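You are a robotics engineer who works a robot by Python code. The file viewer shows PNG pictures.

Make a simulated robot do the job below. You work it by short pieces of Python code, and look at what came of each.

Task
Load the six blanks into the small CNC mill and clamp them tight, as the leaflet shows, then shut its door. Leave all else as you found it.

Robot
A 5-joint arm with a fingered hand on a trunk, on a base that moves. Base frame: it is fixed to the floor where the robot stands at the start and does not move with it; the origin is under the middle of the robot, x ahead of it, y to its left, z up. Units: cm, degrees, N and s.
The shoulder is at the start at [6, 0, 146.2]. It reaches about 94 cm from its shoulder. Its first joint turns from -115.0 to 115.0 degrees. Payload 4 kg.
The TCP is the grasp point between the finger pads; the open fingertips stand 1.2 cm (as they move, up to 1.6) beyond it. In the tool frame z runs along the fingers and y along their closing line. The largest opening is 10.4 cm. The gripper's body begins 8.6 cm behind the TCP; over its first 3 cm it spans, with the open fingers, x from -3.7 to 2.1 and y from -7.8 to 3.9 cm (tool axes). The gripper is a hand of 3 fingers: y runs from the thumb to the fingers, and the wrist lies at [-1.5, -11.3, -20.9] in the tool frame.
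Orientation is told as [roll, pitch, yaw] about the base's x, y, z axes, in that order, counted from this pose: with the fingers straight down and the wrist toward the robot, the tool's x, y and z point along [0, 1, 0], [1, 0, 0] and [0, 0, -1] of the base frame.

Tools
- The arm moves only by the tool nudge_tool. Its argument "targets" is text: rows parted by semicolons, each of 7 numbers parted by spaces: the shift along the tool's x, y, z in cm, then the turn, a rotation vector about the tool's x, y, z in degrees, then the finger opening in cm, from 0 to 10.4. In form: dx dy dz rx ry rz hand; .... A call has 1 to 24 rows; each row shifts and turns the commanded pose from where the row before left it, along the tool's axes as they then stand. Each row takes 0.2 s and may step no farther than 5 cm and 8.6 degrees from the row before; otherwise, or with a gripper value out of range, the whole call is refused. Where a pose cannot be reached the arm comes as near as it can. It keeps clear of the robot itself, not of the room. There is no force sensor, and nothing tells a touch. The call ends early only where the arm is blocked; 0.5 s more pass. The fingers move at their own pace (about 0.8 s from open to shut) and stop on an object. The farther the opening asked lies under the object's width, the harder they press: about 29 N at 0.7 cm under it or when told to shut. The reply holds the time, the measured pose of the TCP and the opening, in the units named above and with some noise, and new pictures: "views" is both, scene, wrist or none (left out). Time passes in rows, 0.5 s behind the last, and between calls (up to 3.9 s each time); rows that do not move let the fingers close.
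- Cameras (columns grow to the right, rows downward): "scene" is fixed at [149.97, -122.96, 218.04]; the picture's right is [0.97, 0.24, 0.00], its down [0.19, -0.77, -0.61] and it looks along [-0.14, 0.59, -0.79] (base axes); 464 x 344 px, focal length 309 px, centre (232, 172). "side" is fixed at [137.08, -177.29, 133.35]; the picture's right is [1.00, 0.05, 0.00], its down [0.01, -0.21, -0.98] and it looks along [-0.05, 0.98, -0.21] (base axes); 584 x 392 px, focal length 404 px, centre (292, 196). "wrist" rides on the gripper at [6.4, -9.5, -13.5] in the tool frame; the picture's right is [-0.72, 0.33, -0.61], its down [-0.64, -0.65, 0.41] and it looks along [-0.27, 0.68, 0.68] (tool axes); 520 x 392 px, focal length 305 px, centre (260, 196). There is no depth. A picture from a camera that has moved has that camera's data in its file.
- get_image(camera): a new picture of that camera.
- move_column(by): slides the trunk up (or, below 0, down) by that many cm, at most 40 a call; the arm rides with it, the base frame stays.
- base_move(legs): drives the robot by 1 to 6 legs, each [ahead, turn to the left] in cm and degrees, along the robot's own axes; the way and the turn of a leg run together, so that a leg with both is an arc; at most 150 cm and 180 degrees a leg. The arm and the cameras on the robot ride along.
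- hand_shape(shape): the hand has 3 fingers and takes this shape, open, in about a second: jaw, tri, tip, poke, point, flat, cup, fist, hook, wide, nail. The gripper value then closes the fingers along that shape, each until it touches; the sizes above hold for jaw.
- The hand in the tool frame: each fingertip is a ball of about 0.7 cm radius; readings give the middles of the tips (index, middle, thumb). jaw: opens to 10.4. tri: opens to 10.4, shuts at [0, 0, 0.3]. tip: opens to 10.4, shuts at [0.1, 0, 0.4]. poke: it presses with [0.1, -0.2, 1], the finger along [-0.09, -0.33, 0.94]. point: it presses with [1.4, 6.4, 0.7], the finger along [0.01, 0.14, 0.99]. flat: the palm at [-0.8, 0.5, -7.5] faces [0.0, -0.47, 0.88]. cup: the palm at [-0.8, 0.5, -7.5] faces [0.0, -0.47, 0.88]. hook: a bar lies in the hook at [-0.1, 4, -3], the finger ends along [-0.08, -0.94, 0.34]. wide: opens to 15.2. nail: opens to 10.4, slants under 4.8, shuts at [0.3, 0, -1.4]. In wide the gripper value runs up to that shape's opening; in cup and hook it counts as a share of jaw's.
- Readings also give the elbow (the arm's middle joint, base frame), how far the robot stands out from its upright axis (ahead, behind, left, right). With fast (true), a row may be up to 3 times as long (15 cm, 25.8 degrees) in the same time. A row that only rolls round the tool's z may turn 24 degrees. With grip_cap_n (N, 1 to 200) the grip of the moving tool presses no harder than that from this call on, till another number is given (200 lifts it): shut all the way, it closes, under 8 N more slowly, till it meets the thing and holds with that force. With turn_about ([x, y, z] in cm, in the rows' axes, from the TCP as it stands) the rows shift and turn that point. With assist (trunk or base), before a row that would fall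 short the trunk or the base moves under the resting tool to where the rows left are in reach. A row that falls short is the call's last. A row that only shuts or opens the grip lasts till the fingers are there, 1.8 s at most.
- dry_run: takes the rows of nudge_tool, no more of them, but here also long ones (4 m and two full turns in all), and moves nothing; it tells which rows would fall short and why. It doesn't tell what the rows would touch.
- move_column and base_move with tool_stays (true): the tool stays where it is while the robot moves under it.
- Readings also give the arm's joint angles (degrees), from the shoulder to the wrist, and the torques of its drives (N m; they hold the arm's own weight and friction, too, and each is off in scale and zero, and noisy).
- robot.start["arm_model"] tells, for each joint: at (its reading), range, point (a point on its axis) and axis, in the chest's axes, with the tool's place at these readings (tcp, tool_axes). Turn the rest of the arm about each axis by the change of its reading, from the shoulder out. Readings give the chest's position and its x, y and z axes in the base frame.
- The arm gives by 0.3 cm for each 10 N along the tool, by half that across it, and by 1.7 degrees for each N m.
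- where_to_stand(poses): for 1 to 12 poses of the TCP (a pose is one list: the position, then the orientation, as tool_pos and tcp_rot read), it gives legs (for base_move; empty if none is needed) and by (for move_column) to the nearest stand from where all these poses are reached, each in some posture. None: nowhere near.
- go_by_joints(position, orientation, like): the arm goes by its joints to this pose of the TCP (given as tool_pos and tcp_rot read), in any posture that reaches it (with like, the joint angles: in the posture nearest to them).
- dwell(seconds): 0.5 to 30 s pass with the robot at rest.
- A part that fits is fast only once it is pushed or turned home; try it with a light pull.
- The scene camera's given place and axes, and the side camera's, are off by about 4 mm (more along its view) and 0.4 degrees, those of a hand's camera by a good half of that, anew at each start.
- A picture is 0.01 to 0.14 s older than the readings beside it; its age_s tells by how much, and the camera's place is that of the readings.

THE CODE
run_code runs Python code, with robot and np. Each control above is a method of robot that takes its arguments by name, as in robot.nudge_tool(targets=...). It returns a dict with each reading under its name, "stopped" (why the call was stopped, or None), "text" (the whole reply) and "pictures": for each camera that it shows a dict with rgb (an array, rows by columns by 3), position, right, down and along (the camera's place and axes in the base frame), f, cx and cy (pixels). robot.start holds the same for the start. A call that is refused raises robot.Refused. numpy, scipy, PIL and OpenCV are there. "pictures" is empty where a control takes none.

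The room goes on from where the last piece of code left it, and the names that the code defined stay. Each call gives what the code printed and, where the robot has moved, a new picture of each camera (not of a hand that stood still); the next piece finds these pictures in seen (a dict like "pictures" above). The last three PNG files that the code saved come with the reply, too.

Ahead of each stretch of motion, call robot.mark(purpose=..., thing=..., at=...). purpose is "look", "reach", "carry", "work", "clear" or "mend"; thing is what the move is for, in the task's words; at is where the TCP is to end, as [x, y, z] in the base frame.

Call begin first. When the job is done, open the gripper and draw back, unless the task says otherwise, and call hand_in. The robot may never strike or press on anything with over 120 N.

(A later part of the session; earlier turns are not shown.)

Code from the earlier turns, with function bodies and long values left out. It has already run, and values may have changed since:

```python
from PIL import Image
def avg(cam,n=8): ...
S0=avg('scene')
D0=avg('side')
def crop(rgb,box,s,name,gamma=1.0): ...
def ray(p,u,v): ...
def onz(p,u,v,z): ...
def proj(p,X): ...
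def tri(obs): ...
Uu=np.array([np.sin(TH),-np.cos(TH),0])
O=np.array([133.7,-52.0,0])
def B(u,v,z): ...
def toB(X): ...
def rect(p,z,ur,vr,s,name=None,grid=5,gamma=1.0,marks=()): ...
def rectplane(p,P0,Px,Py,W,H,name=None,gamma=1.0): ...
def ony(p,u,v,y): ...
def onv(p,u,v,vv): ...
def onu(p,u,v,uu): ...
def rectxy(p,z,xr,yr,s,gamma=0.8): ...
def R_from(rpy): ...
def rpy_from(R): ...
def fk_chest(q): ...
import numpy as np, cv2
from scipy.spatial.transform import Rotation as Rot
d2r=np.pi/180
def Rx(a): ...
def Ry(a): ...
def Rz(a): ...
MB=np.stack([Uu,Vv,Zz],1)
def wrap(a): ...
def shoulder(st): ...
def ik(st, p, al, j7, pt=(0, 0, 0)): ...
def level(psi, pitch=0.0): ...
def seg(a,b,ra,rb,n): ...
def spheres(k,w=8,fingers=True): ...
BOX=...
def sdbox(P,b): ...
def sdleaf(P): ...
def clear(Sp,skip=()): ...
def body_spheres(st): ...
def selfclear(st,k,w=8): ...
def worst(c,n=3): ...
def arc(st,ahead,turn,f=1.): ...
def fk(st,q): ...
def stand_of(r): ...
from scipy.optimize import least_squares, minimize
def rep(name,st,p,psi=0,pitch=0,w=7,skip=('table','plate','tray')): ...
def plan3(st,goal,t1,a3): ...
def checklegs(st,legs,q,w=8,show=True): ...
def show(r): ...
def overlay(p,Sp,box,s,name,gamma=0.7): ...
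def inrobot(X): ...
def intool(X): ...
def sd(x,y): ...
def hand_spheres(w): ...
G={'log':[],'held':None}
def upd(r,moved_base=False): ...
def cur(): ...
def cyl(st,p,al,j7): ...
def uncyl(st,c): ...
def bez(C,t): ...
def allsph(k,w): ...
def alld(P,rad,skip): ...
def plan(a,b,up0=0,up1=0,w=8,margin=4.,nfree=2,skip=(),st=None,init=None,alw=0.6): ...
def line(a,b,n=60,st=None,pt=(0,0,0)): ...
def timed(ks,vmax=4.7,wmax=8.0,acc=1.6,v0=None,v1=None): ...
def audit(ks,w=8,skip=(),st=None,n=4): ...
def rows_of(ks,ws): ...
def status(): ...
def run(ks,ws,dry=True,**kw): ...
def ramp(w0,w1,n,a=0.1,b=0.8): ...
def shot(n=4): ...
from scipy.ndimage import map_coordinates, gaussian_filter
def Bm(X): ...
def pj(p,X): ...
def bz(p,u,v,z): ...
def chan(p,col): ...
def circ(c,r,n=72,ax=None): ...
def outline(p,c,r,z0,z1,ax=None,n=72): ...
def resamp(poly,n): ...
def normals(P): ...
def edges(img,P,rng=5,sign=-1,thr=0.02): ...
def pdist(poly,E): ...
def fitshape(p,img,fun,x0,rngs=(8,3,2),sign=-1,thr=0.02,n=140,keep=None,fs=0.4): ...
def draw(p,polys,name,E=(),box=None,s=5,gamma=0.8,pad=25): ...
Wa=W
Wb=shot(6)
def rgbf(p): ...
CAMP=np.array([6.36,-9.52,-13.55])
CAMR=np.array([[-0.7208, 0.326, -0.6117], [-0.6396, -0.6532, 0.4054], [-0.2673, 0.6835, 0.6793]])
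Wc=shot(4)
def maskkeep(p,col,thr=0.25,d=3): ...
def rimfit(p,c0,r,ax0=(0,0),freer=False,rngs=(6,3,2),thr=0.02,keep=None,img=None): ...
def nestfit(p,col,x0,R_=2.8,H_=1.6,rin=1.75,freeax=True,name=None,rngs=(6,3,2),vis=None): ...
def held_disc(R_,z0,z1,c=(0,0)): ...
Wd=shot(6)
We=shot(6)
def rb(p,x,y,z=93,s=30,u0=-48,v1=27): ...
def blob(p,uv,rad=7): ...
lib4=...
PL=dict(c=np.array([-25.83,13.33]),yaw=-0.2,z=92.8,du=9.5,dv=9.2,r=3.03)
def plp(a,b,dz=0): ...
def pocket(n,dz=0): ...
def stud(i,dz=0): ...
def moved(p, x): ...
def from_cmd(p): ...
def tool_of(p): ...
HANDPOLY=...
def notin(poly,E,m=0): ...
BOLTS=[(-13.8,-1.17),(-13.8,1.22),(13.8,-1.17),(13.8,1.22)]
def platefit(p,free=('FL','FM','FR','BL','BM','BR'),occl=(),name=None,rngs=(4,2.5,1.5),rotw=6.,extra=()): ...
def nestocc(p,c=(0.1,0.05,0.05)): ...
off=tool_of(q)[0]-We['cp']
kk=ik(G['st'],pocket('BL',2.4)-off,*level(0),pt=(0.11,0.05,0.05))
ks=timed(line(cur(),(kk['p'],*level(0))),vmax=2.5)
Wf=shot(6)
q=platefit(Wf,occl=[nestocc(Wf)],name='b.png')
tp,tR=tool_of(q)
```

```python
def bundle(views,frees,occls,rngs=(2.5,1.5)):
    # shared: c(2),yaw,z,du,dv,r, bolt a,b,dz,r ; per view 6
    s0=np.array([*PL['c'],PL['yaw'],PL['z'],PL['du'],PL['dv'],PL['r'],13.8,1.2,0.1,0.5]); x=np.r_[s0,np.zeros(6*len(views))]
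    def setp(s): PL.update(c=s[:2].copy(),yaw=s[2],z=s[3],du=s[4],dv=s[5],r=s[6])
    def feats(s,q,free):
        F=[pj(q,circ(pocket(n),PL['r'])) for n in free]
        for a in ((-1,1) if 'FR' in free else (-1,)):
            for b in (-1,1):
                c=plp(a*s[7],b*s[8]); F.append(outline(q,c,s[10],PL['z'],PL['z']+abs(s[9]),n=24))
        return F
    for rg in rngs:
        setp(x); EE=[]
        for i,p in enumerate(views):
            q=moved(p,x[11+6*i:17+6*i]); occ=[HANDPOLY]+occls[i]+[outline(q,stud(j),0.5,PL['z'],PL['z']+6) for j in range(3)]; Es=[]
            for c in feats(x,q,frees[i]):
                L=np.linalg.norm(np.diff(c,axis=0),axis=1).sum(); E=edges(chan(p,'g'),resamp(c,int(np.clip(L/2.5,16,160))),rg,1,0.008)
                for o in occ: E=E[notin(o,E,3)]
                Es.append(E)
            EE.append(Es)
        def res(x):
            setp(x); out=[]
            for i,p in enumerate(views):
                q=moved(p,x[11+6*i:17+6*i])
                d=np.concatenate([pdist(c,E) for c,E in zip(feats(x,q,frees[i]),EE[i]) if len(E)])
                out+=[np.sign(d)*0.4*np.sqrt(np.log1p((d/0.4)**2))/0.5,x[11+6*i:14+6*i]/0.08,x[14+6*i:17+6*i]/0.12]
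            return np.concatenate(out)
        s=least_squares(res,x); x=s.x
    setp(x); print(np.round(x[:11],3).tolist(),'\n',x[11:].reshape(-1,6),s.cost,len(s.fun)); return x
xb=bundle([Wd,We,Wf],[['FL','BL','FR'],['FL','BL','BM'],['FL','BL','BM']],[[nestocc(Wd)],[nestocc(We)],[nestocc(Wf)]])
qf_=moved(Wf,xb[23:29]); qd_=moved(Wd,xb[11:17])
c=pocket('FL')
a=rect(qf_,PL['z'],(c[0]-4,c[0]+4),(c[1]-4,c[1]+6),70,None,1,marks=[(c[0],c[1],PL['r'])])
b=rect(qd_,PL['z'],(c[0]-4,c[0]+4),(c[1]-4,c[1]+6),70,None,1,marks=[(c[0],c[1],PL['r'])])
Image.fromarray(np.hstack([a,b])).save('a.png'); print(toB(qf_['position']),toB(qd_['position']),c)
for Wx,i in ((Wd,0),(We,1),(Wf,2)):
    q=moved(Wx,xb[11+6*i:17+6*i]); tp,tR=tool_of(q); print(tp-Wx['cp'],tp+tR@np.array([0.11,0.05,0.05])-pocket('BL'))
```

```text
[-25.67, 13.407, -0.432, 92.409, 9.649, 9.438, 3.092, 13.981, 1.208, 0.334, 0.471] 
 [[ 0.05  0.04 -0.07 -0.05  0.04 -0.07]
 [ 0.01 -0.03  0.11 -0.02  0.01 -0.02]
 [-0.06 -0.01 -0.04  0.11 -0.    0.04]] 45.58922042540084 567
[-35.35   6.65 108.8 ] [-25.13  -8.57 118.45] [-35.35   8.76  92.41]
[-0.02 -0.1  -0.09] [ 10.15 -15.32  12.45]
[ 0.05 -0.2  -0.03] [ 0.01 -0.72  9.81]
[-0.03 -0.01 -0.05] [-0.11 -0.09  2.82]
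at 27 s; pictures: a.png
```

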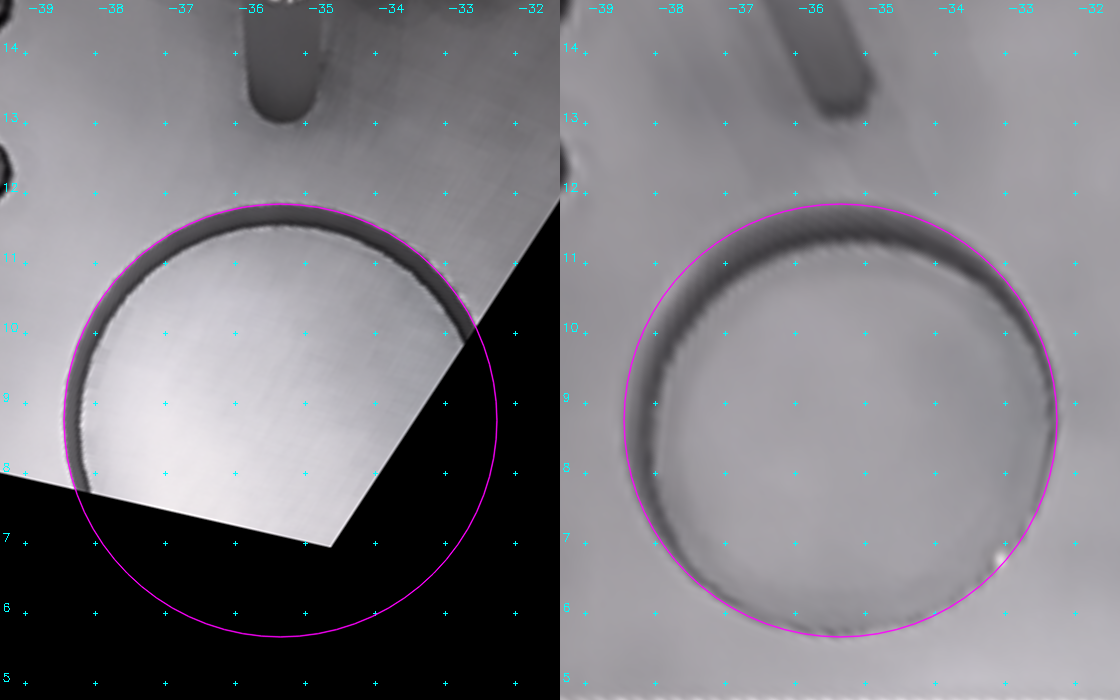

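```python
p0,al,j7=cur()
ks=timed(line((p0,al,j7),(p0+[0.1,0.03,-0.6],*level(0)),10)+line((p0+[0.1,0.03,-0.6],*level(0)),(p0+[0.1,0.03,-1.7],*level(0)),10)[1:],vmax=0.6,acc=0.6)
r=run(ks,4.6)
Wg=shot(6)
def toolfit(Wx,col,rin,c0=(0.1,0.05,0.05),name=None,R_=2.92):
    tp,tR=tool_of(Wx)
    x,qf=nestfit(Wx,col,[*(tp+tR@np.array(c0)),0,0],R_,rin=rin,name=name); print('nest in tool',(x[:3]-tp)@tR,np.array([x[3],x[4],1])@tR,qf); return (x[:3]-tp)@tR
toolfit(Wf,'y',1.78); toolfit(Wg,'y',1.78)
a=[draw(Wx,[np.array([[0,0],[1,1.]])],None,box=(160,190,300,350),s=5) for Wx in (Wf,Wg)]
Image.fromarray(np.hstack(a)).save('a.png'); print(r['fingertips'])
```

```text
t 28.4 stopped None tcp [-35.14  18.31  93.88] meas-cmd [0.   0.14 0.25] rot err [ 0.03  0.14 -0.03] w 4.94 q [-93.   77.5  53.5  11.8   0.1] al 52.8 th 33.6 tq [ -0.58 -21.31  -5.09  -0.23   0.  ] st [  2.01 -46.26  30.6  131.47]
nest in tool [ 0.18 -0.13 -0.12] [-0.01 -0.02 -1.  ] (188, 214)
nest in tool [0.   0.13 0.12] [-0.05 -0.04 -1.  ] (193, 223)
[[0.58, 3.45, 0.44], [-1.05, 3.14, 0.45], [-0.02, -3.25, 0.35]]
at 28 s; pictures: scene, wrist, side, a.png
```

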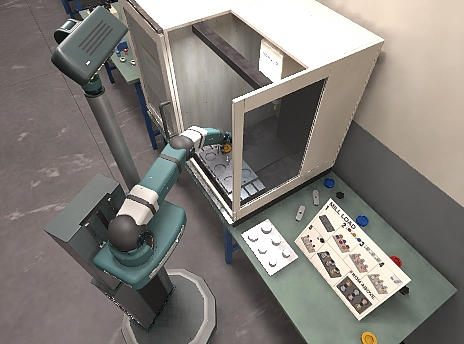

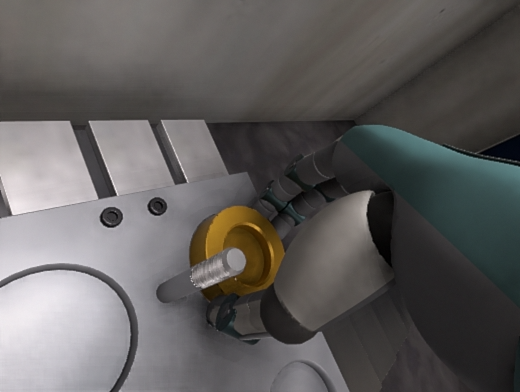

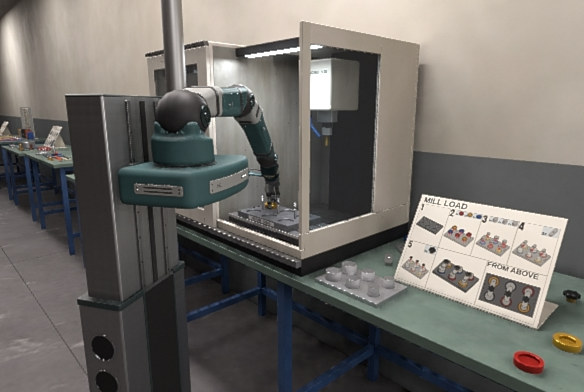

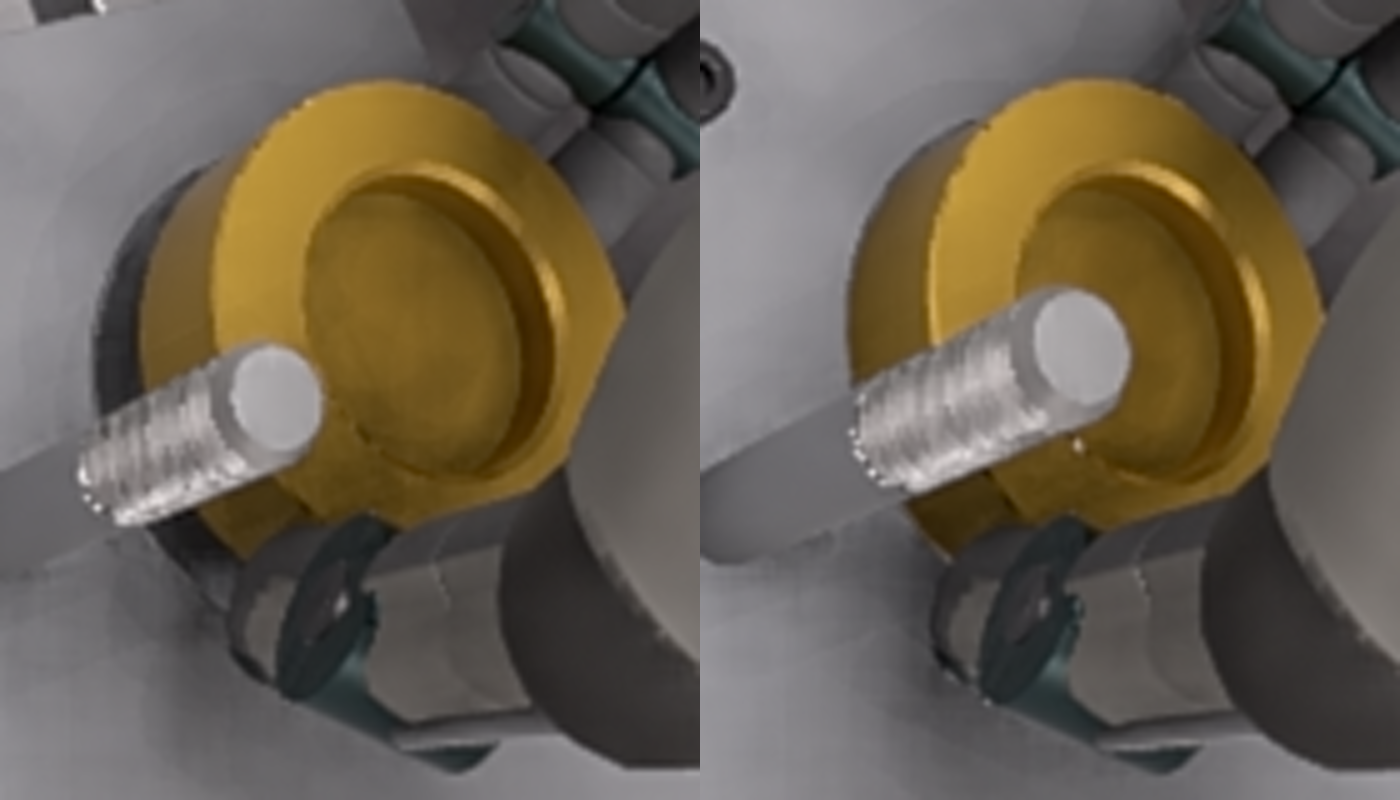

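```python
lib5=r'''
BOLT=[13.98,1.21,0.33,0.471]
def platefit(p,free=('FL','FM','FR','BL','BM','BR'),occl=(),name=None,rngs=(4,2.5,1.5),rotw=6.,extra=(),box=(0,100,400,392)):
    x=np.zeros(6); g=chan(p,'g')
    feats=[(lambda q,n=n:pj(q,circ(pocket(n),PL['r'])),g,1,0.008,pocket(n)) for n in free]
    feats+=[(lambda q,c=plp(a*BOLT[0],b*BOLT[1]):outline(q,c,BOLT[3],PL['z'],PL['z']+BOLT[2],n=24),g,1,0.02,plp(a*BOLT[0],b*BOLT[1])) for a in(-1,1) for b in(-1,1)]+list(extra)
    feats=[f for f in feats if (Bm(f[4])-p['position'])@p['along']>7]
    for rg in rngs:
        q=moved(p,x); Es=[]
        occ=[HANDPOLY]+list(occl)+[outline(q,stud(i),0.5,PL['z'],PL['z']+6.3) for i in range(3) if (Bm(stud(i,6.3))-p['position'])@p['along']>2]
        for fn,img,sg,th,_ in feats:
            c=fn(q); L=np.linalg.norm(np.diff(c,axis=0),axis=1).sum()
            E=edges(img,resamp(c,int(np.clip(L/2.5,16,160))),rg,sg,th)
            for o in occ: E=E[notin(o,E,3)]
            Es.append(E)
        def res(x):
            q=moved(p,x); return np.concatenate([pdist(f[0](q),E) for f,E in zip(feats,Es) if len(E)]+[np.zeros(0)])
        def full(x):
            d=res(x); c=max(0.4,rg/5); return np.concatenate([np.sign(d)*c*np.sqrt(np.log1p((d/c)**2)),x[3:]*rotw,x[:3]*3.0])
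        x=least_squares(full,x).x
    d=res(x); q=moved(p,x); inl=abs(d)<0.8
    if name: draw(q,[f[0](q) for f in feats],name,np.vstack(Es),box=box,s=3)
    print('platefit',x,'n',inl.sum(),len(d),'rms %.2f'%np.sqrt((d[inl]**2).mean()))
    return q
def setboxes():
    for i in range(3):
        s_=stud(i); BOX['stud%d'%(i+1)]=(s_[0]-.45,s_[0]+.45,s_[1]-.45,s_[1]+.45,PL['z'],98.8)
    BOX['plate']=(-46.6,-4,3.5,22.6,85,PL['z'])
setboxes()
'''
open('lib5.py','w').write(lib5); exec(lib5)
for Wx in (Wf,Wg):
    q=platefit(Wx,occl=[nestocc(Wx)]); tp,tR=tool_of(q); print(tp-Wx['cp'],tp+tR@np.array([0.11,0.05,0.05])-pocket('BL'))
c=pocket('BL')
draw(q,[pj(q,circ(c,PL['r'])),pj(q,circ(c+[0,0,1.0],2.88)),pj(q,circ(c+[0,0,1.0],1.75))],'a.png',s=8)
rect(q,PL['z'],(c[0]-4.5,c[0]+4.5),(c[1]-5.5,c[1]+5.5),80,'b.png',1,marks=[(c[0],c[1],PL['r'])]);
```

```text
platefit [-0.06  0.   -0.04  0.07 -0.02  0.04] n 161 165 rms 0.24
[-0.03 -0.01 -0.05] [-0.11 -0.08  2.81]
platefit [-0.01 -0.01 -0.02  0.11 -0.06  0.05] n 149 149 rms 0.26
[-0.12  0.05  0.12] [-0.1  -0.    1.29]
at 28 s; pictures: a.png, b.png
```

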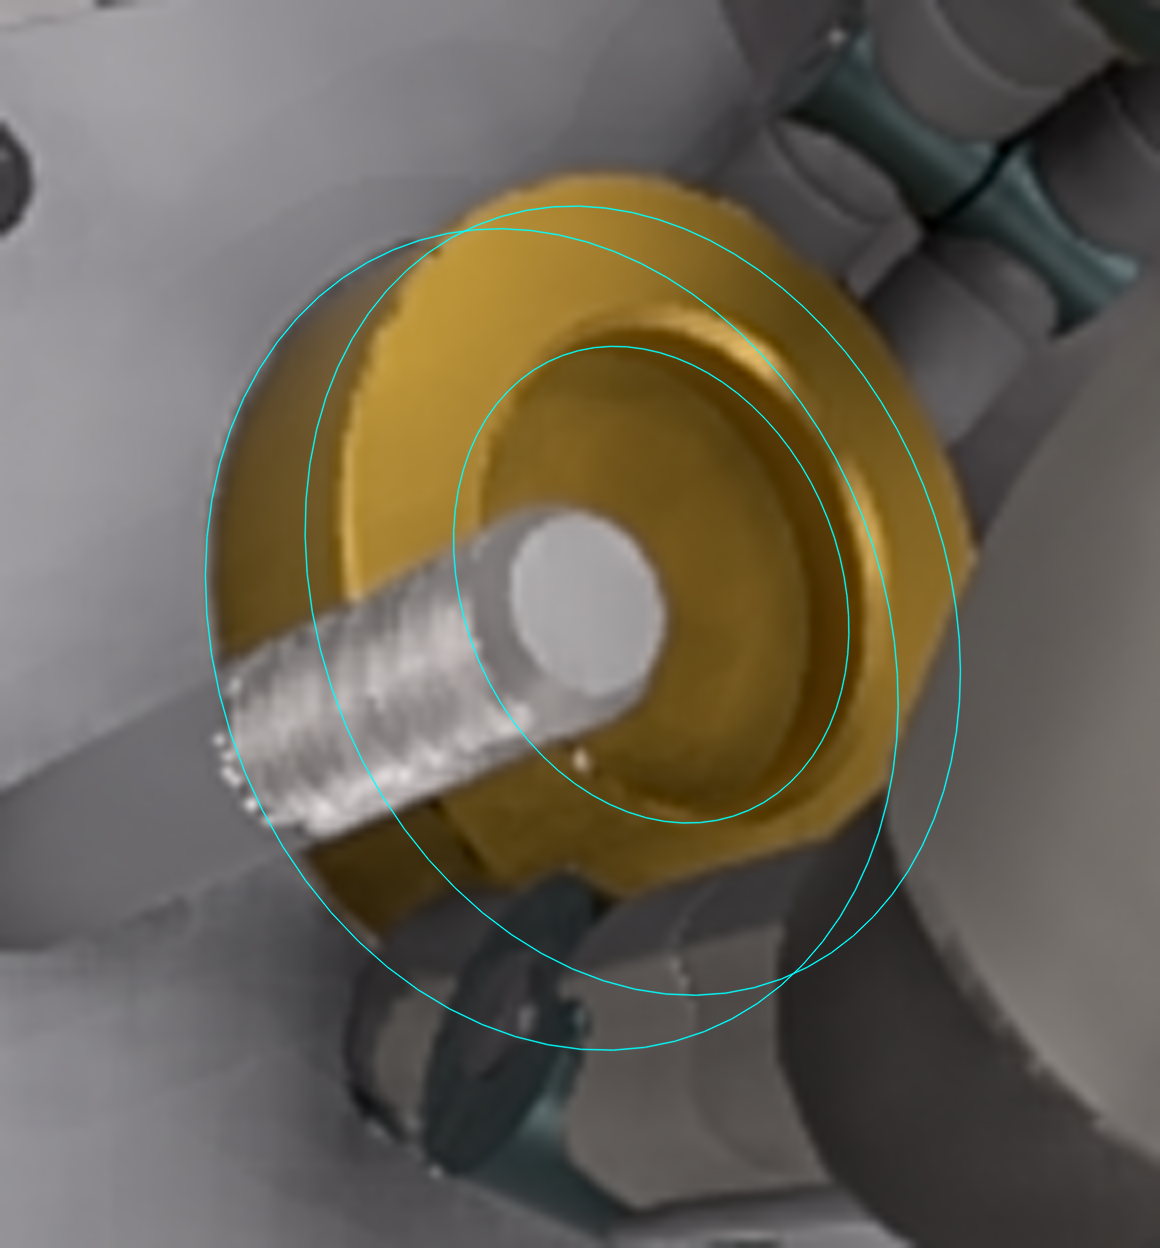

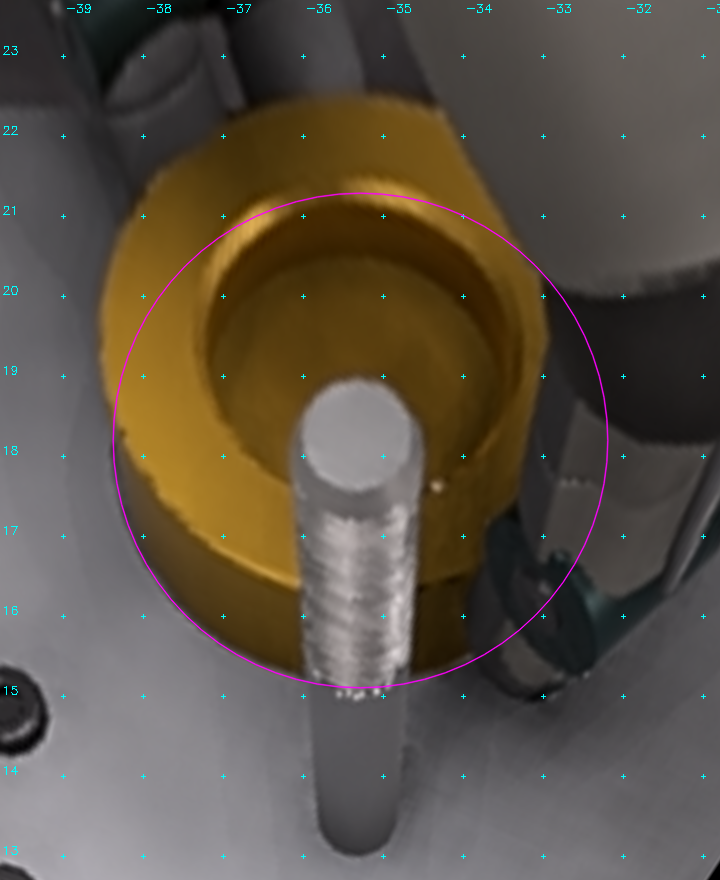

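```python
def nud(ds,w=None,**kw):
    p0,al,j7=cur(); R=G['cR']; ks=[]
    for d in ds:
        p0=p0+np.array(d,float); k=ik(G['st'],p0,al,j7); k['R']=Rz(k['az']-ik(G['st'],G['cp'],al,j7)['az'])@R; ks.append(k)
    return run(ks,G['w'] if w is None else w,**kw)
r=nud([(0.13,0.15,0.05),(0,0,-0.15)])
Wh=shot(6)
q=platefit(Wh,occl=[nestocc(Wh)]); tp,tR=tool_of(q); print(tp-Wh['cp'],tp+tR@np.array([0.11,0.05,0.05])-pocket('BL'))
draw(q,[pj(q,circ(c,PL['r'])),pj(q,circ(c+[0,0,1.0],2.88)),pj(q,circ(c+[0,0,1.0],1.75))],'a.png',s=7); print(r['fingertips'])
```

```text
t 29.1 stopped None tcp [-35.08  18.25  93.75] meas-cmd [-0.07 -0.07  0.22] rot err [0.31 0.08 0.12] w 4.96 q [-92.9  77.7  53.1  12.    0. ] al 52.8 th 33.5 tq [  1.5  -21.53  -6.27  -0.57  -0.09] st [  2.02 -46.27  30.6  131.47]
platefit [-0.01  0.06 -0.01  0.11 -0.04  0.04] n 143 148 rms 0.25
[-0.23 -0.03  0.2 ] [-0.08  0.07  1.26]
[[0.55, 3.27, 0.41], [-1.05, 3.14, 0.45], [-0.02, -3.25, 0.35]]
at 29 s; pictures: scene, wrist, side, a.png
```

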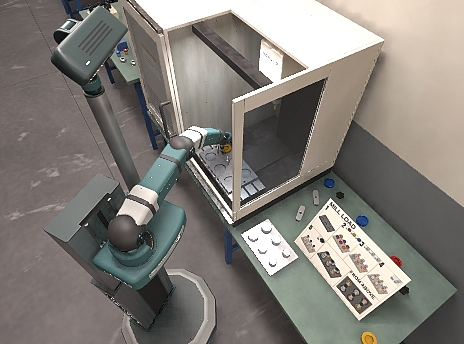

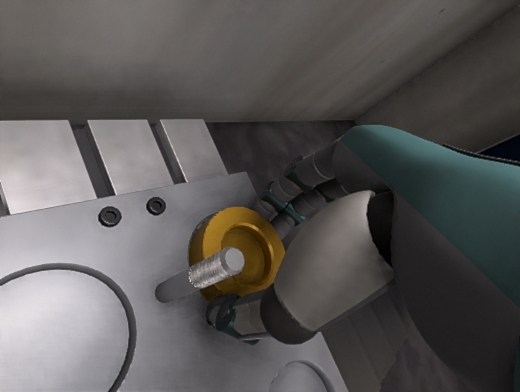

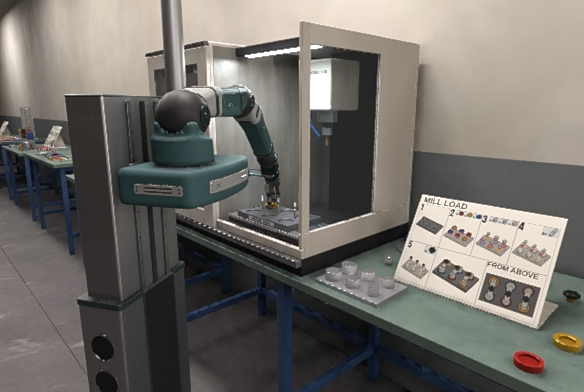

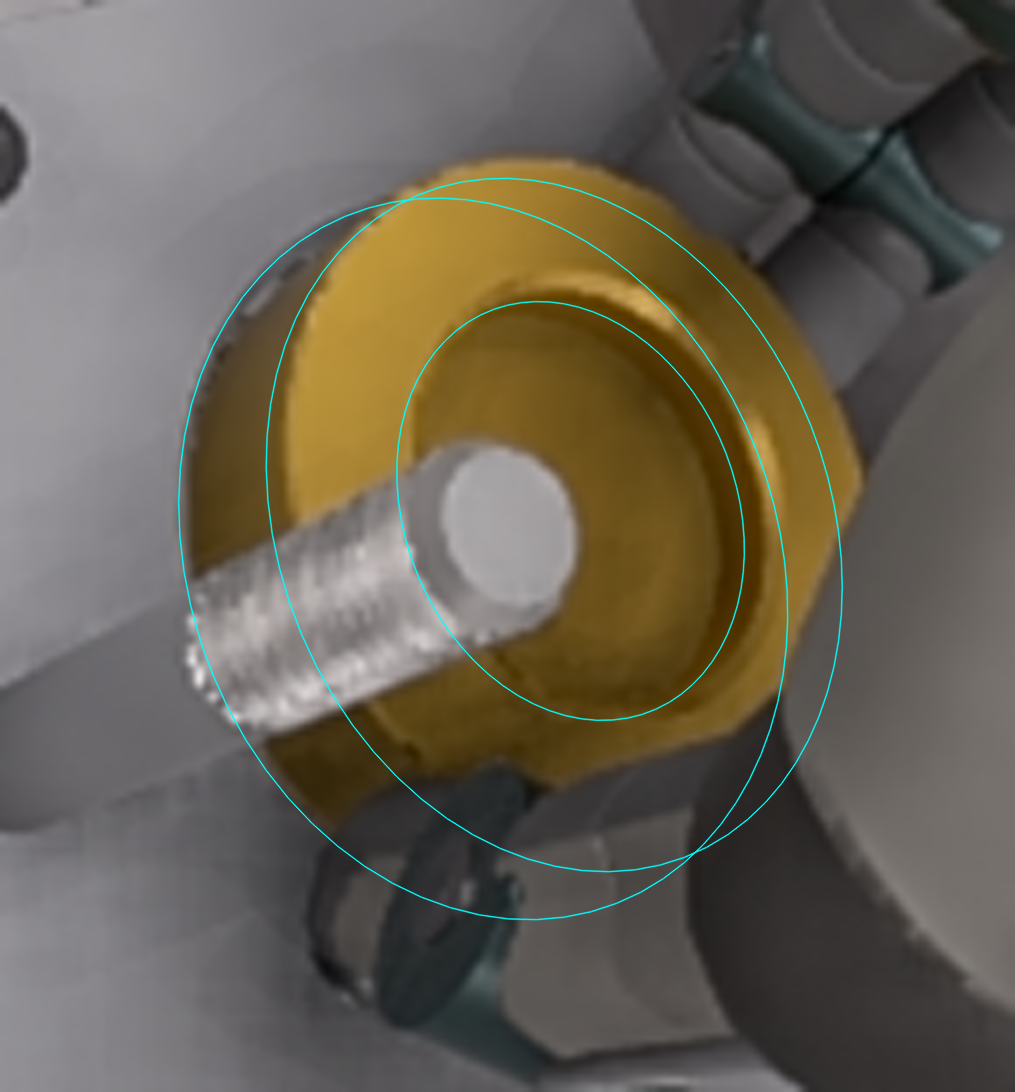

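```python
robot.mark(purpose='clear',thing='yellow nest',at=Bm(G['cp']+[0,0,7]).round(1).tolist())
G['held']=None
r=nud([(0,0,0),(0,0,0.1),(0,0,0.6),(0,0,1.5),(0,0,2.5),(0,0,1.8),(0,0,0.7)],w=[6.4]*7)
Wi=shot(6)
def seatocc(p,n,h=1.3,R_=3.0): c=pocket(n); return outline(p,c,R_,c[2],c[2]+h)
q=platefit(Wi,free=('FL','BM'),occl=[seatocc(Wi,'BL')]); tp,tR=tool_of(q); print(tp-Wi['cp'])
def seatfit(q,n,col,rin,name=None,h0=1.1):
    c=pocket(n); ig=rgbf(q); x=np.array([c[0],c[1],c[2]+h0,0,0])
    occ=[HANDPOLY]+[outline(q,stud(i),0.5,PL['z'],PL['z']+6.3) for i in range(3) if (Bm(stud(i,6.3))-q['position'])@q['along']>2]
    sh=lambda x:(pj(q,circ(x[:3],2.86,72,(x[3],x[4],1))),pj(q,circ(x[:3],rin,72,(x[3],x[4],1))))
    for rg in (4,2.5,1.5):
        Es=[edges(ig,resamp(s,120),rg,0,0.015) for s in sh(x)]
        for o in occ: Es=[E[notin(o,E,2)] for E in Es]
        x=least_squares(lambda x:np.concatenate([pdist(s,E)*w for s,E,w in zip(sh(x),Es,(1,0.4))]+[(x[:2]-c[:2])*20]),x,loss='cauchy',f_scale=0.6).x
    if name: draw(q,list(sh(x))+[pj(q,circ(c,PL['r']))],name,np.vstack(Es),s=7)
    print('seat',n,x[:3]-c,'tilt',np.degrees(x[3:])); return x
seatfit(q,'BL','y',1.78,'a.png'); crop(Wi['rgb'],(130,210,260,340),8,'b.png',0.8)
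```

```text
t 31.4 stopped None tcp [-34.96  18.25 100.76] meas-cmd [ 0.06 -0.07  0.03] rot err [ 0.06 -0.08  0.02] w 6.47 q [-92.9  68.1  59.9  14.9   0. ] al 52.9 th 33.5 tq [  0.93 -22.76  -8.23  -0.64  -0.01] st [  2.02 -46.28  30.6  131.47]
platefit [-0.03  0.08  0.08  0.   -0.    0.01] n 140 140 rms 0.15
[-0.14 -0.11  0.07]
seat BL [ 0.03 -0.14  1.54] tilt [ 0.27 -0.06]
at 31 s; pictures: scene, wrist, side, a.png, b.png
```

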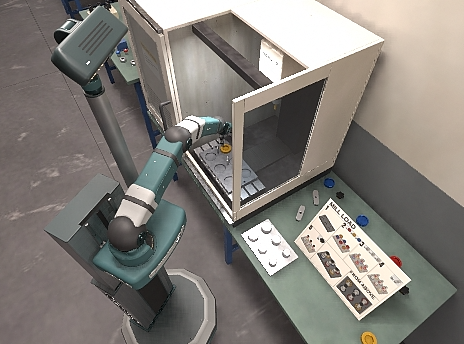

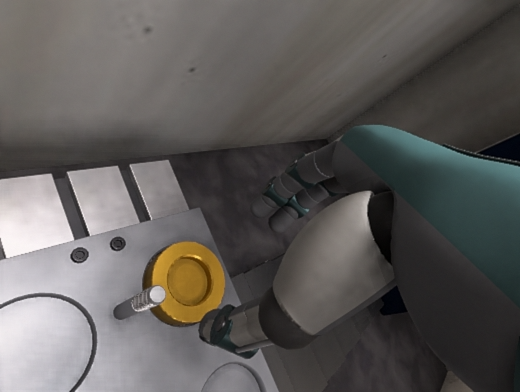

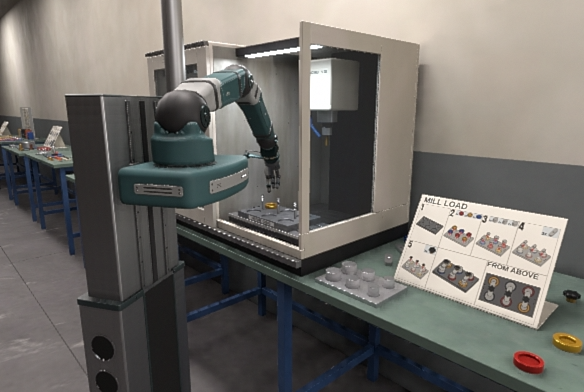

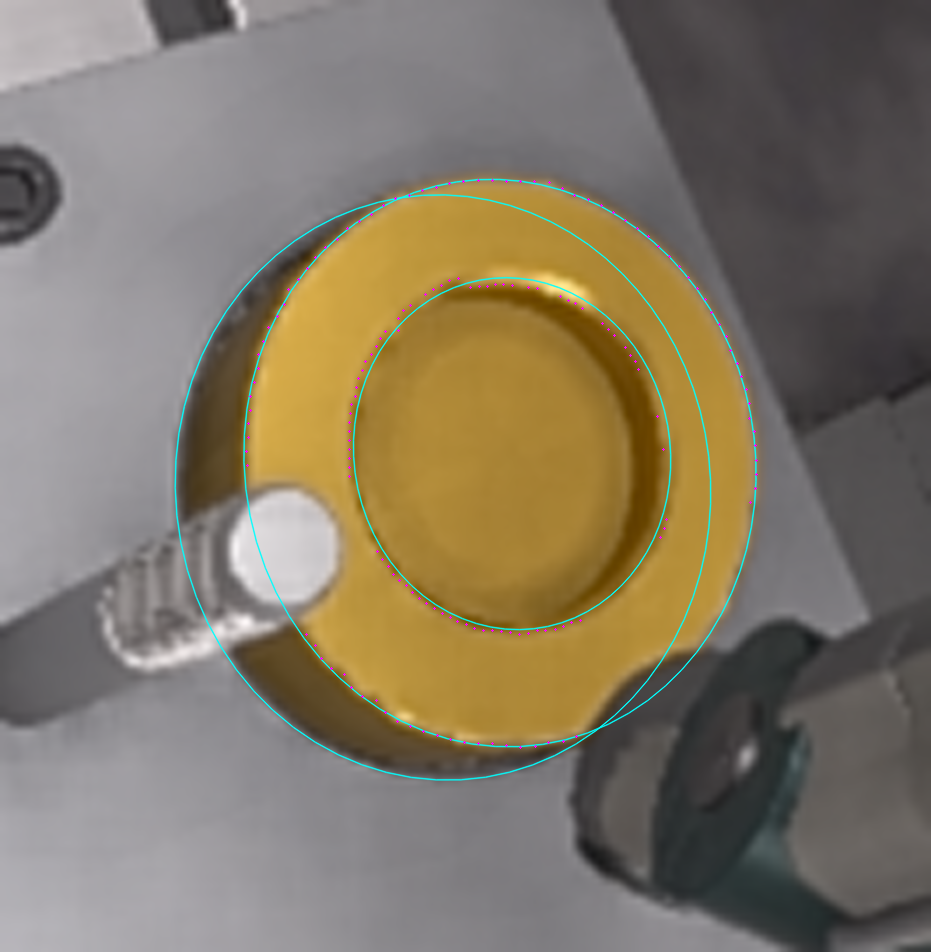

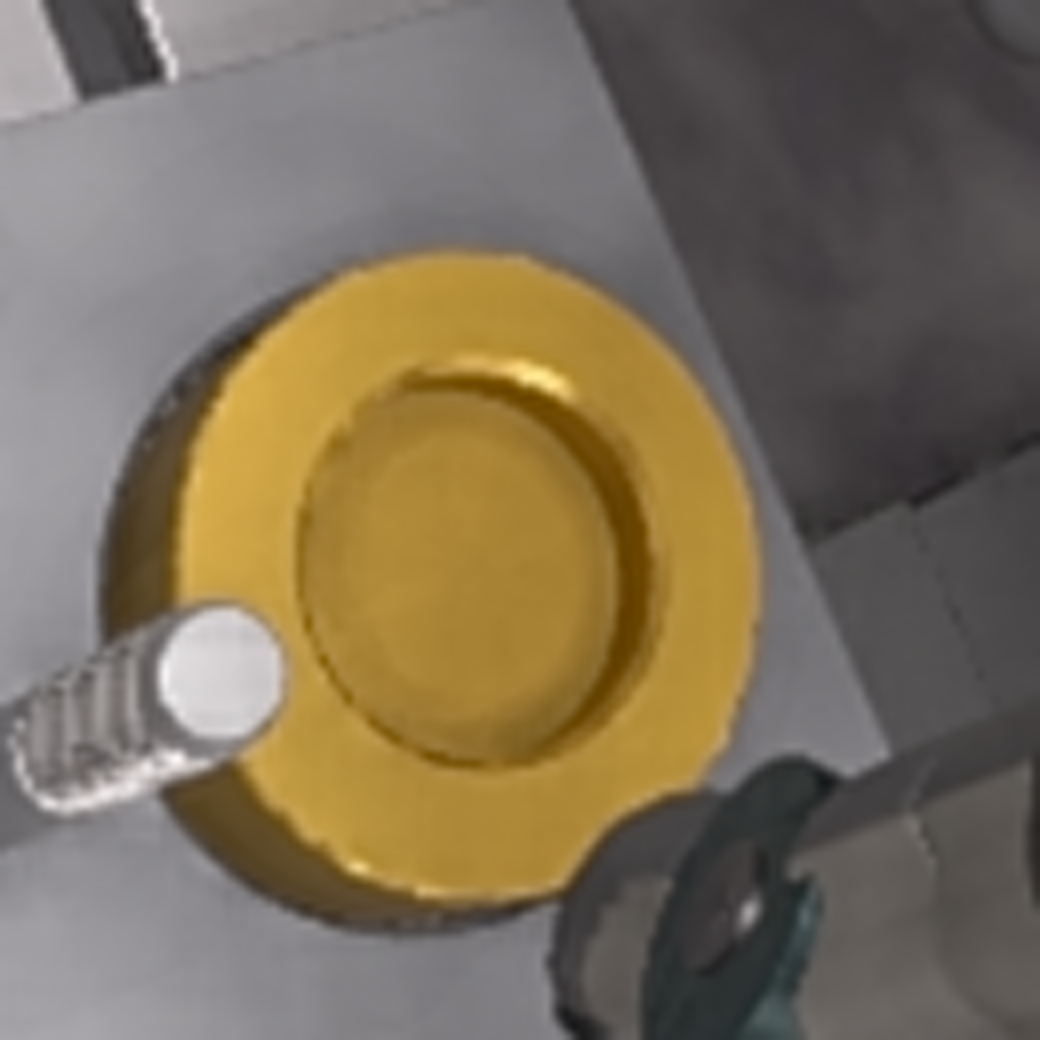

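```python
def profile(p,pts3,lab=''):
    q=pj(p,pts3); a=np.asarray(p['rgb'],np.float32)
    return np.stack([map_coordinates(a[...,c],[q[...,1]-.5,q[...,0]-.5],order=1) for c in range(3)],-1)
def unwrap(p,c,R_,z0,z1,a0,a1,s=200):
    zs=np.arange(z1,z0,-1/s); an=np.radians(np.arange(a0,a1,0.2))
    P=np.stack([c[0]+R_*np.cos(an)[None]+0*zs[:,None],c[1]+R_*np.sin(an)[None]+0*zs[:,None],zs[:,None]+0*an[None]],-1)
    im=profile(p,P); im=(255*(np.clip(im,0,255)/255)**0.7).astype(np.uint8).copy()
    for z in np.arange(np.ceil(z0*5)/5,z1,0.2):
        y=int((z1-z)*s); cv2.line(im,(0,y),(15,y),(0,255,255),1); cv2.line(im,(im.shape[1]//2-8,y),(im.shape[1]//2+8,y),(0,255,255),1); cv2.putText(im,'%.1f'%(z-c[2]),(18,y+4),cv2.FONT_HERSHEY_SIMPLEX,0.4,(0,255,255),1)
    return im
def topfit(p,x0,R_,name=None,occ=()):
    ig=rgbf(p); fun=lambda x:pj(p,circ(x[:3],R_))
    def keep(E):
        m=notin(HANDPOLY,E,1)
        for o in occ: m&=notin(o,E,2)
        return m
    x,E,qf=fitshape(p,ig,fun,x0,(3,2,1.5),0,0.015,keep=keep)
    if name: draw(p,[fun(x)],name,E,s=7)
    return x,qf
ims=[]
for Wx,x0 in ((Wa,[38.5,5.65,79.6]),(Wb,[38.45,5.72,79.6]),(Wd,None)):
    if x0 is None: tp,tR=tool_of(Wx); x0=tp+tR@np.array([0.11,0.05,0.05])
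    for R_ in (2.85,2.9): x,qf=topfit(Wx,x0,R_); print(R_,x,qf)
    d=toB(Wx['position'])-x; a=np.degrees(np.arctan2(d[1],d[0]))
    ims.append(unwrap(Wx,x,2.9,x[2]-2.3,x[2]+0.5,a-45,a+45))
Image.fromarray(np.hstack([i[:555,:445] for i in ims])).save('a.png')
ims=[]
qi=platefit(Wi,free=('FL','BM'),occl=[seatocc(Wi,'BL')]); qh=platefit(Wh,free=('FL','BM'),occl=[seatocc(Wh,'BL')])
c=pocket('BL')
for q in (qi,qh):
    occ=[outline(q,stud(0),0.55,PL['z'],PL['z']+6.3)]
    for R_ in (2.85,2.9,2.95): x,qf=topfit(q,c+[0,0,1.25],R_,occ=occ); print('seated',R_,x-c,qf)
    ims.append(unwrap(q,c,2.9,c[2]-0.8,c[2]+2.0,-160,-30))
Image.fromarray(np.hstack(ims)).save('b.png')
ims=[]
c=pocket('FL')
for q in (qd_,qf_):
    d=c-toB(q['position']); a=np.degrees(np.arctan2(d[1],d[0])); ims.append(unwrap(q,c,2.97,c[2]-1.3,c[2]+0.7,a-50,a+50))
Image.fromarray(np.hstack(ims)).save('c.png')
```

```text
2.85 [38.22  5.53 80.17] (136, 0.24)
2.9 [38.43  5.63 79.76] (136, 0.24)
2.85 [38.21  5.64 79.98] (96, 0.21)
2.9 [38.39  5.72 79.71] (96, 0.21)
2.85 [-25.2    2.84 104.94] (62, 0.44)
2.9 [-25.2    3.04 104.7 ] (63, 0.45)
platefit [-0.03  0.08  0.08  0.   -0.    0.01] n 140 140 rms 0.15
platefit [-0.01  0.06 -0.01  0.11 -0.04  0.04] n 143 148 rms 0.25
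seated 2.85 [ 0.03 -0.18  1.62] (102, 0.23)
seated 2.9 [0.03 0.02 1.26] (102, 0.23)
seated 2.95 [0.03 0.22 0.91] (102, 0.23)
seated 2.85 [-0.02 -0.2   1.58] (47, 0.25)
seated 2.9 [-0.02 -0.    1.35] (47, 0.25)
seated 2.95 [-0.02  0.19  1.12] (47, 0.25)
at 31 s; pictures: a.png, b.png, c.png
```

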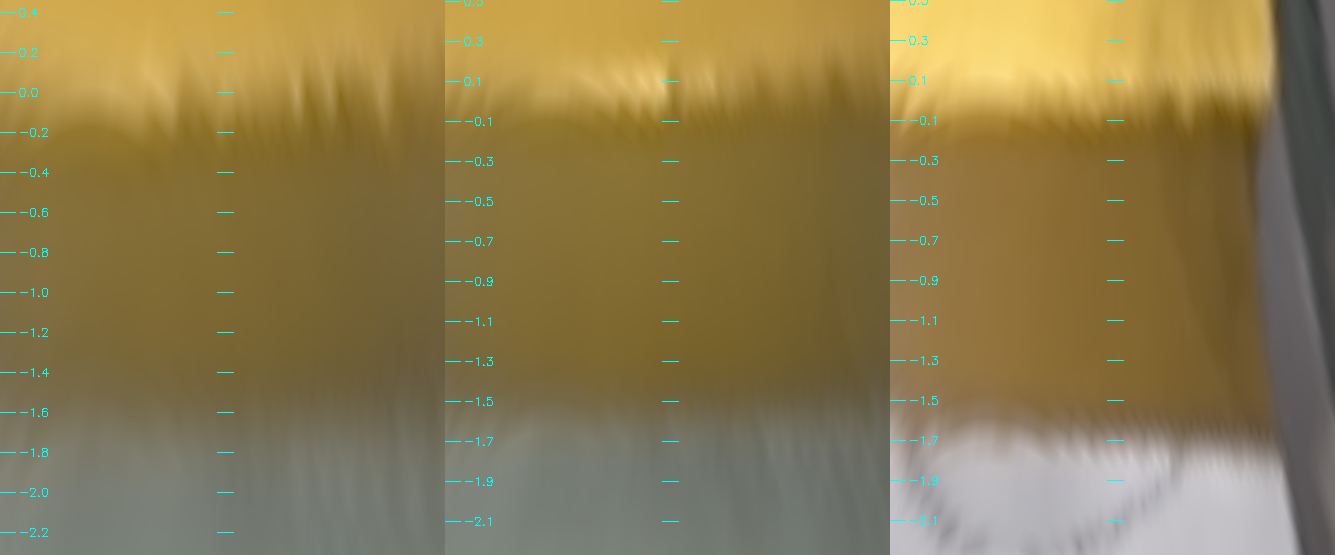

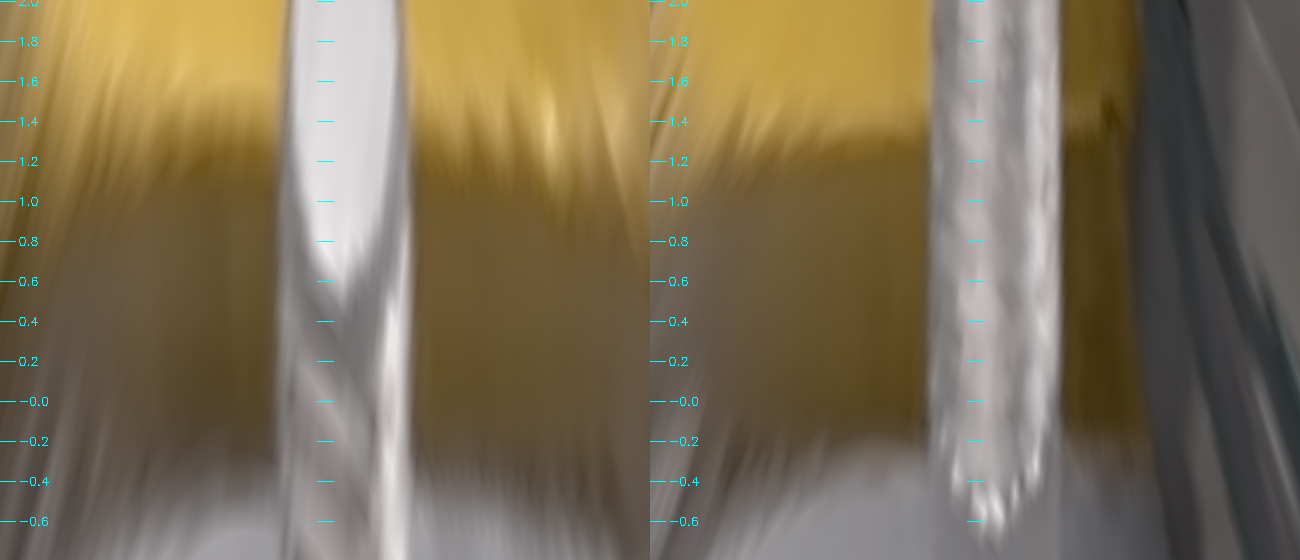

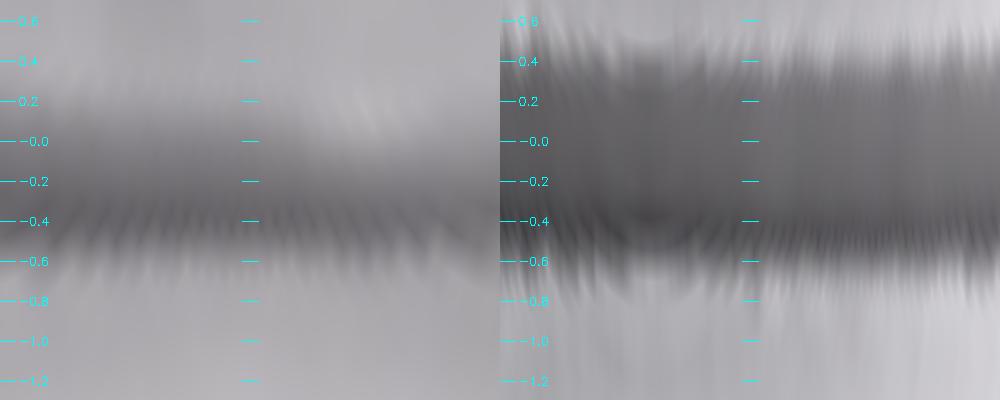

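```python
BOX['table']=(-104,79,-3.1,66,74,78.0)
def best_stands(p,psis=(0,),w=7.5,zs=(131.5,),n=6,pitch=0,region='all'):
    out=[]
    for su in np.arange(-10,135,4.):
        for sv in np.arange(-50,34,3.):
            if sv>-1 and su<100: continue
            for z in zs:
                h=np.degrees(np.arctan2(p[1]-sv,p[0]-su))
                if su<100: h=np.clip(h,75,105)
                st=np.array([su-6*np.cos(h*d2r),sv-6*np.sin(h*d2r),h,z])
                if not 30<np.hypot(p[0]-su,p[1]-sv)<78: continue
                cb=worst(clear(body_spheres(st)),1)[0]
                if cb[1]<2.5: continue
                for psi in psis:
                    k=ik(st,p,*level(psi,pitch))
                    if not k['ok'] or k['D']>67.5 or selfclear(st,k)<2: continue
                    c=worst(clear(spheres(k,w),('table','millbase')),1)[0]
                    out.append((c[1],c[0],c[2],st.round(0).tolist(),psi,round(k['az']-90),round(k['D']),cb[1]))
    out.sort(key=lambda t:-t[0]); 
    for o in [o for o in out if o[3][0]<85][:n]: print('  front',o)
    for o in [o for o in out if o[3][0]>=85][:2]: print('  end',o)
for n,p in dict(blue1=(6,58.5,79.5),blue2=(32,56.3,79.5),red2=(55.5,52.8,79.5),knob1=(15,57,81),knob2=(66,44.8,81)).items():
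    print(n); best_stands(p,n=3)
```

```text
blue1
  front (1.2, 'wall', 49, [36.0, -11.0, 105.0, 132.0], 0, 23, 66, 5.0)
  front (1.2, 'wall', 49, [40.0, -11.0, 105.0, 132.0], 0, 26, 67, 2.5)
  front (0.6, 'rwall', 31, [32.0, -11.0, 105.0, 132.0], 0, 19, 64, 5.0)
blue2
  front (1.6, 'leaf', 18, [34.0, -8.0, 92.0, 132.0], 0, 0, 56, 5.2)
  front (1.5, 'leaf', 18, [30.0, -8.0, 88.0, 132.0], 0, -3, 56, 5.2)
  front (1.4, 'leaf', 18, [25.0, -8.0, 84.0, 132.0], 0, -7, 57, 3.2)
red2
  front (-1.9, 'leaf', 18, [36.0, -11.0, 75.0, 132.0], 0, -18, 58, 5.0)
  front (-2.0, 'leaf', 18, [28.0, -11.0, 75.0, 132.0], 0, -25, 60, 5.0)
  front (-2.0, 'leaf', 18, [32.0, -11.0, 75.0, 132.0], 0, -22, 59, 5.0)
  end (9.0, 'wall', 49, [128.0, 29.0, 162.0, 132.0], 0, 71, 66, 4.7)
  end (8.8, 'leaf', 18, [124.0, 29.0, 161.0, 132.0], 0, 69, 63, 4.9)
knob1
  front (2.7, 'wall', 49, [27.0, -11.0, 100.0, 132.0], 0, 9, 59, 5.5)
  front (2.7, 'wall', 49, [27.0, -8.0, 101.0, 132.0], 0, 9, 57, 3.2)
  front (2.6, 'leaf', 17, [31.0, -11.0, 104.0, 132.0], 0, 12, 60, 5.4)
knob2
  front (-0.4, 'leaf', 20, [79.0, -32.0, 100.0, 132.0], 0, 8, 67, 3.6)
  front (-1.1, 'leaf', 20, [75.0, -32.0, 96.0, 132.0], 0, 5, 67, 3.5)
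  front (-1.7, 'leaf', 20, [70.0, -32.0, 93.0, 132.0], 0, 2, 66, 3.7)
  end (5.4, 'leg2', 54, [127.0, 13.0, 153.0, 132.0], 0, 61, 59, 19.2)
  end (5.3, 'leg2', 54, [111.0, 22.0, 154.0, 132.0], 0, 62, 45, 3.3)
at 31 s; pictures: none, as the robot has not moved
```

```python
def plane_of(p,a,b):
    o,d1=ray(p,*a); _,d2=ray(p,*b); n=np.cross(d1,d2); return n/np.linalg.norm(n),o
n1,o1=plane_of(S0,(1065/3,365/3),(1390/3,617/3)); n2,o2=plane_of(D0,(830/2,303/2),(1166/2,332/2))
d=np.cross(n1,n2); d/=np.linalg.norm(d)
for uu in (0,60):
    X=np.linalg.solve(np.array([n1,n2,Uu]),[n1@o1,n2@o2,uu+O@Uu]); print('wall line',toB(X))
def at_theta(p,th,r=62,z=131.5):
    su,sv=p[0]+r*np.sin(th*d2r),p[1]-r*np.cos(th*d2r); h=90+th
    return np.array([su-6*np.cos(h*d2r),sv-6*np.sin(h*d2r),h,z])
for n in ('FL','FM','FR','BM','BR'):
    print(n)
    for psi in ((0,10,15,20) if n[0]=='F' else (0,)):
        row=[]
        for th in (-40,-35,-30,-25,15,20,25,30,35,40,45):
            p=pocket(n,1.3); st_=at_theta(p,th); ps=psi*np.sign(th)
            al,j7=level(ps); k=ik(st_,p,al,j7); c=clear(spheres(k,5.9),('table','millbase','plate'))
            s=min(c['stud%d'%i][0] for i in (1,2,3)); o=min(v[0] for kk,v in c.items() if not kk.startswith('stud'))
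            row.append('%d: %.1f/%.0f'%(th,s,o))
        print('  psi',psi,' | '.join(row))
```

```text
wall line [  0.    68.87 115.03]
wall line [ 60.    69.9  114.87]
FL
  psi 0 -40: 0.4/-2 | -35: 0.1/-0 | -30: -0.2/0 | -25: -0.5/1 | 15: -1.0/7 | 20: -1.3/8 | 25: -1.1/9 | 30: -0.6/9 | 35: -0.3/8 | 40: -0.1/8 | 45: 0.3/8
  psi 10 -40: 1.8/-1 | -35: 1.5/0 | -30: 1.1/1 | -25: 0.7/1 | 15: -0.5/7 | 20: -0.2/8 | 25: 0.2/8 | 30: 0.5/8 | 35: 0.9/8 | 40: 1.2/7 | 45: 1.5/7
  psi 15 -40: 2.1/-1 | -35: 1.8/0 | -30: 1.5/1 | -25: 1.1/2 | 15: -0.1/8 | 20: 0.2/8 | 25: 0.5/7 | 30: 0.9/7 | 35: 1.2/7 | 40: 1.5/7 | 45: 1.9/7
  psi 20 -40: 2.4/-1 | -35: 2.1/-0 | -30: 1.8/1 | -25: 1.5/2 | 15: 0.2/7 | 20: 0.6/7 | 25: 0.9/7 | 30: 1.2/7 | 35: 1.6/7 | 40: 1.9/7 | 45: 2.2/7
FM
  psi 0 -40: 0.4/5 | -35: 0.1/7 | -30: -0.2/9 | -25: -0.5/10 | 15: -1.0/14 | 20: -1.3/12 | 25: -1.1/11 | 30: -0.6/9 | 35: -0.3/7 | 40: -0.1/5 | 45: 0.3/3
  psi 10 -40: 1.8/5 | -35: 1.5/7 | -30: 1.1/9 | -25: 0.7/11 | 15: -0.5/14 | 20: -0.2/13 | 25: 0.2/11 | 30: 0.5/9 | 35: 0.9/8 | 40: 1.2/6 | 45: 1.5/4
  psi 15 -40: 2.1/5 | -35: 1.8/7 | -30: 1.5/9 | -25: 1.1/11 | 15: -0.1/15 | 20: 0.2/13 | 25: 0.5/11 | 30: 0.9/10 | 35: 1.2/8 | 40: 1.5/6 | 45: 1.9/4
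  psi 20 -40: 2.4/5 | -35: 2.1/8 | -30: 1.8/10 | -25: 1.5/12 | 15: 0.2/15 | 20: 0.6/13 | 25: 0.9/12 | 30: 1.2/10 | 35: 1.6/8 | 40: 1.9/6 | 45: 2.2/4
FR
  psi 0 -40: 0.4/8 | -35: 0.1/8 | -30: -0.2/9 | -25: -0.5/9 | 15: -1.0/5 | 20: -1.3/3 | 25: -1.1/2 | 30: -0.6/1 | 35: -0.3/-0 | 40: -0.1/-2 | 45: 0.3/-3
  psi 10 -40: 1.8/8 | -35: 1.5/8 | -30: 1.1/8 | -25: 0.7/8 | 15: -0.5/5 | 20: -0.2/4 | 25: 0.2/3 | 30: 0.5/2 | 35: 0.9/0 | 40: 1.2/-1 | 45: 1.5/-2
  psi 15 -40: 2.1/7 | -35: 1.8/7 | -30: 1.5/7 | -25: 1.1/8 | 15: -0.1/6 | 20: 0.2/4 | 25: 0.5/3 | 30: 0.9/2 | 35: 1.2/1 | 40: 1.5/-1 | 45: 1.9/-2
  psi 20 -40: 2.4/7 | -35: 2.1/7 | -30: 1.8/7 | -25: 1.5/7 | 15: 0.2/6 | 20: 0.6/5 | 25: 0.9/4 | 30: 1.2/2 | 35: 1.6/1 | 40: 1.9/-0 | 45: 2.2/-2
BM
  psi 0 -40: 1.7/-2 | -35: 1.4/0 | -30: 1.1/3 | -25: 0.8/6 | 15: -0.1/10 | 20: -0.0/8 | 25: 0.2/6 | 30: 0.5/3 | 35: 0.8/1 | 40: 1.0/-2 | 45: 1.3/-4
BR
  psi 0 -40: 1.7/5 | -35: 1.4/8 | -30: 1.1/9 | -25: 0.8/9 | 15: -0.1/1 | 20: -0.0/-1 | 25: 0.2/-2 | 30: 0.5/-4 | 35: 0.8/-6 | 40: 1.0/-7 | 45: 1.3/-7
at 31 s; pictures: none, as the robot has not moved
```

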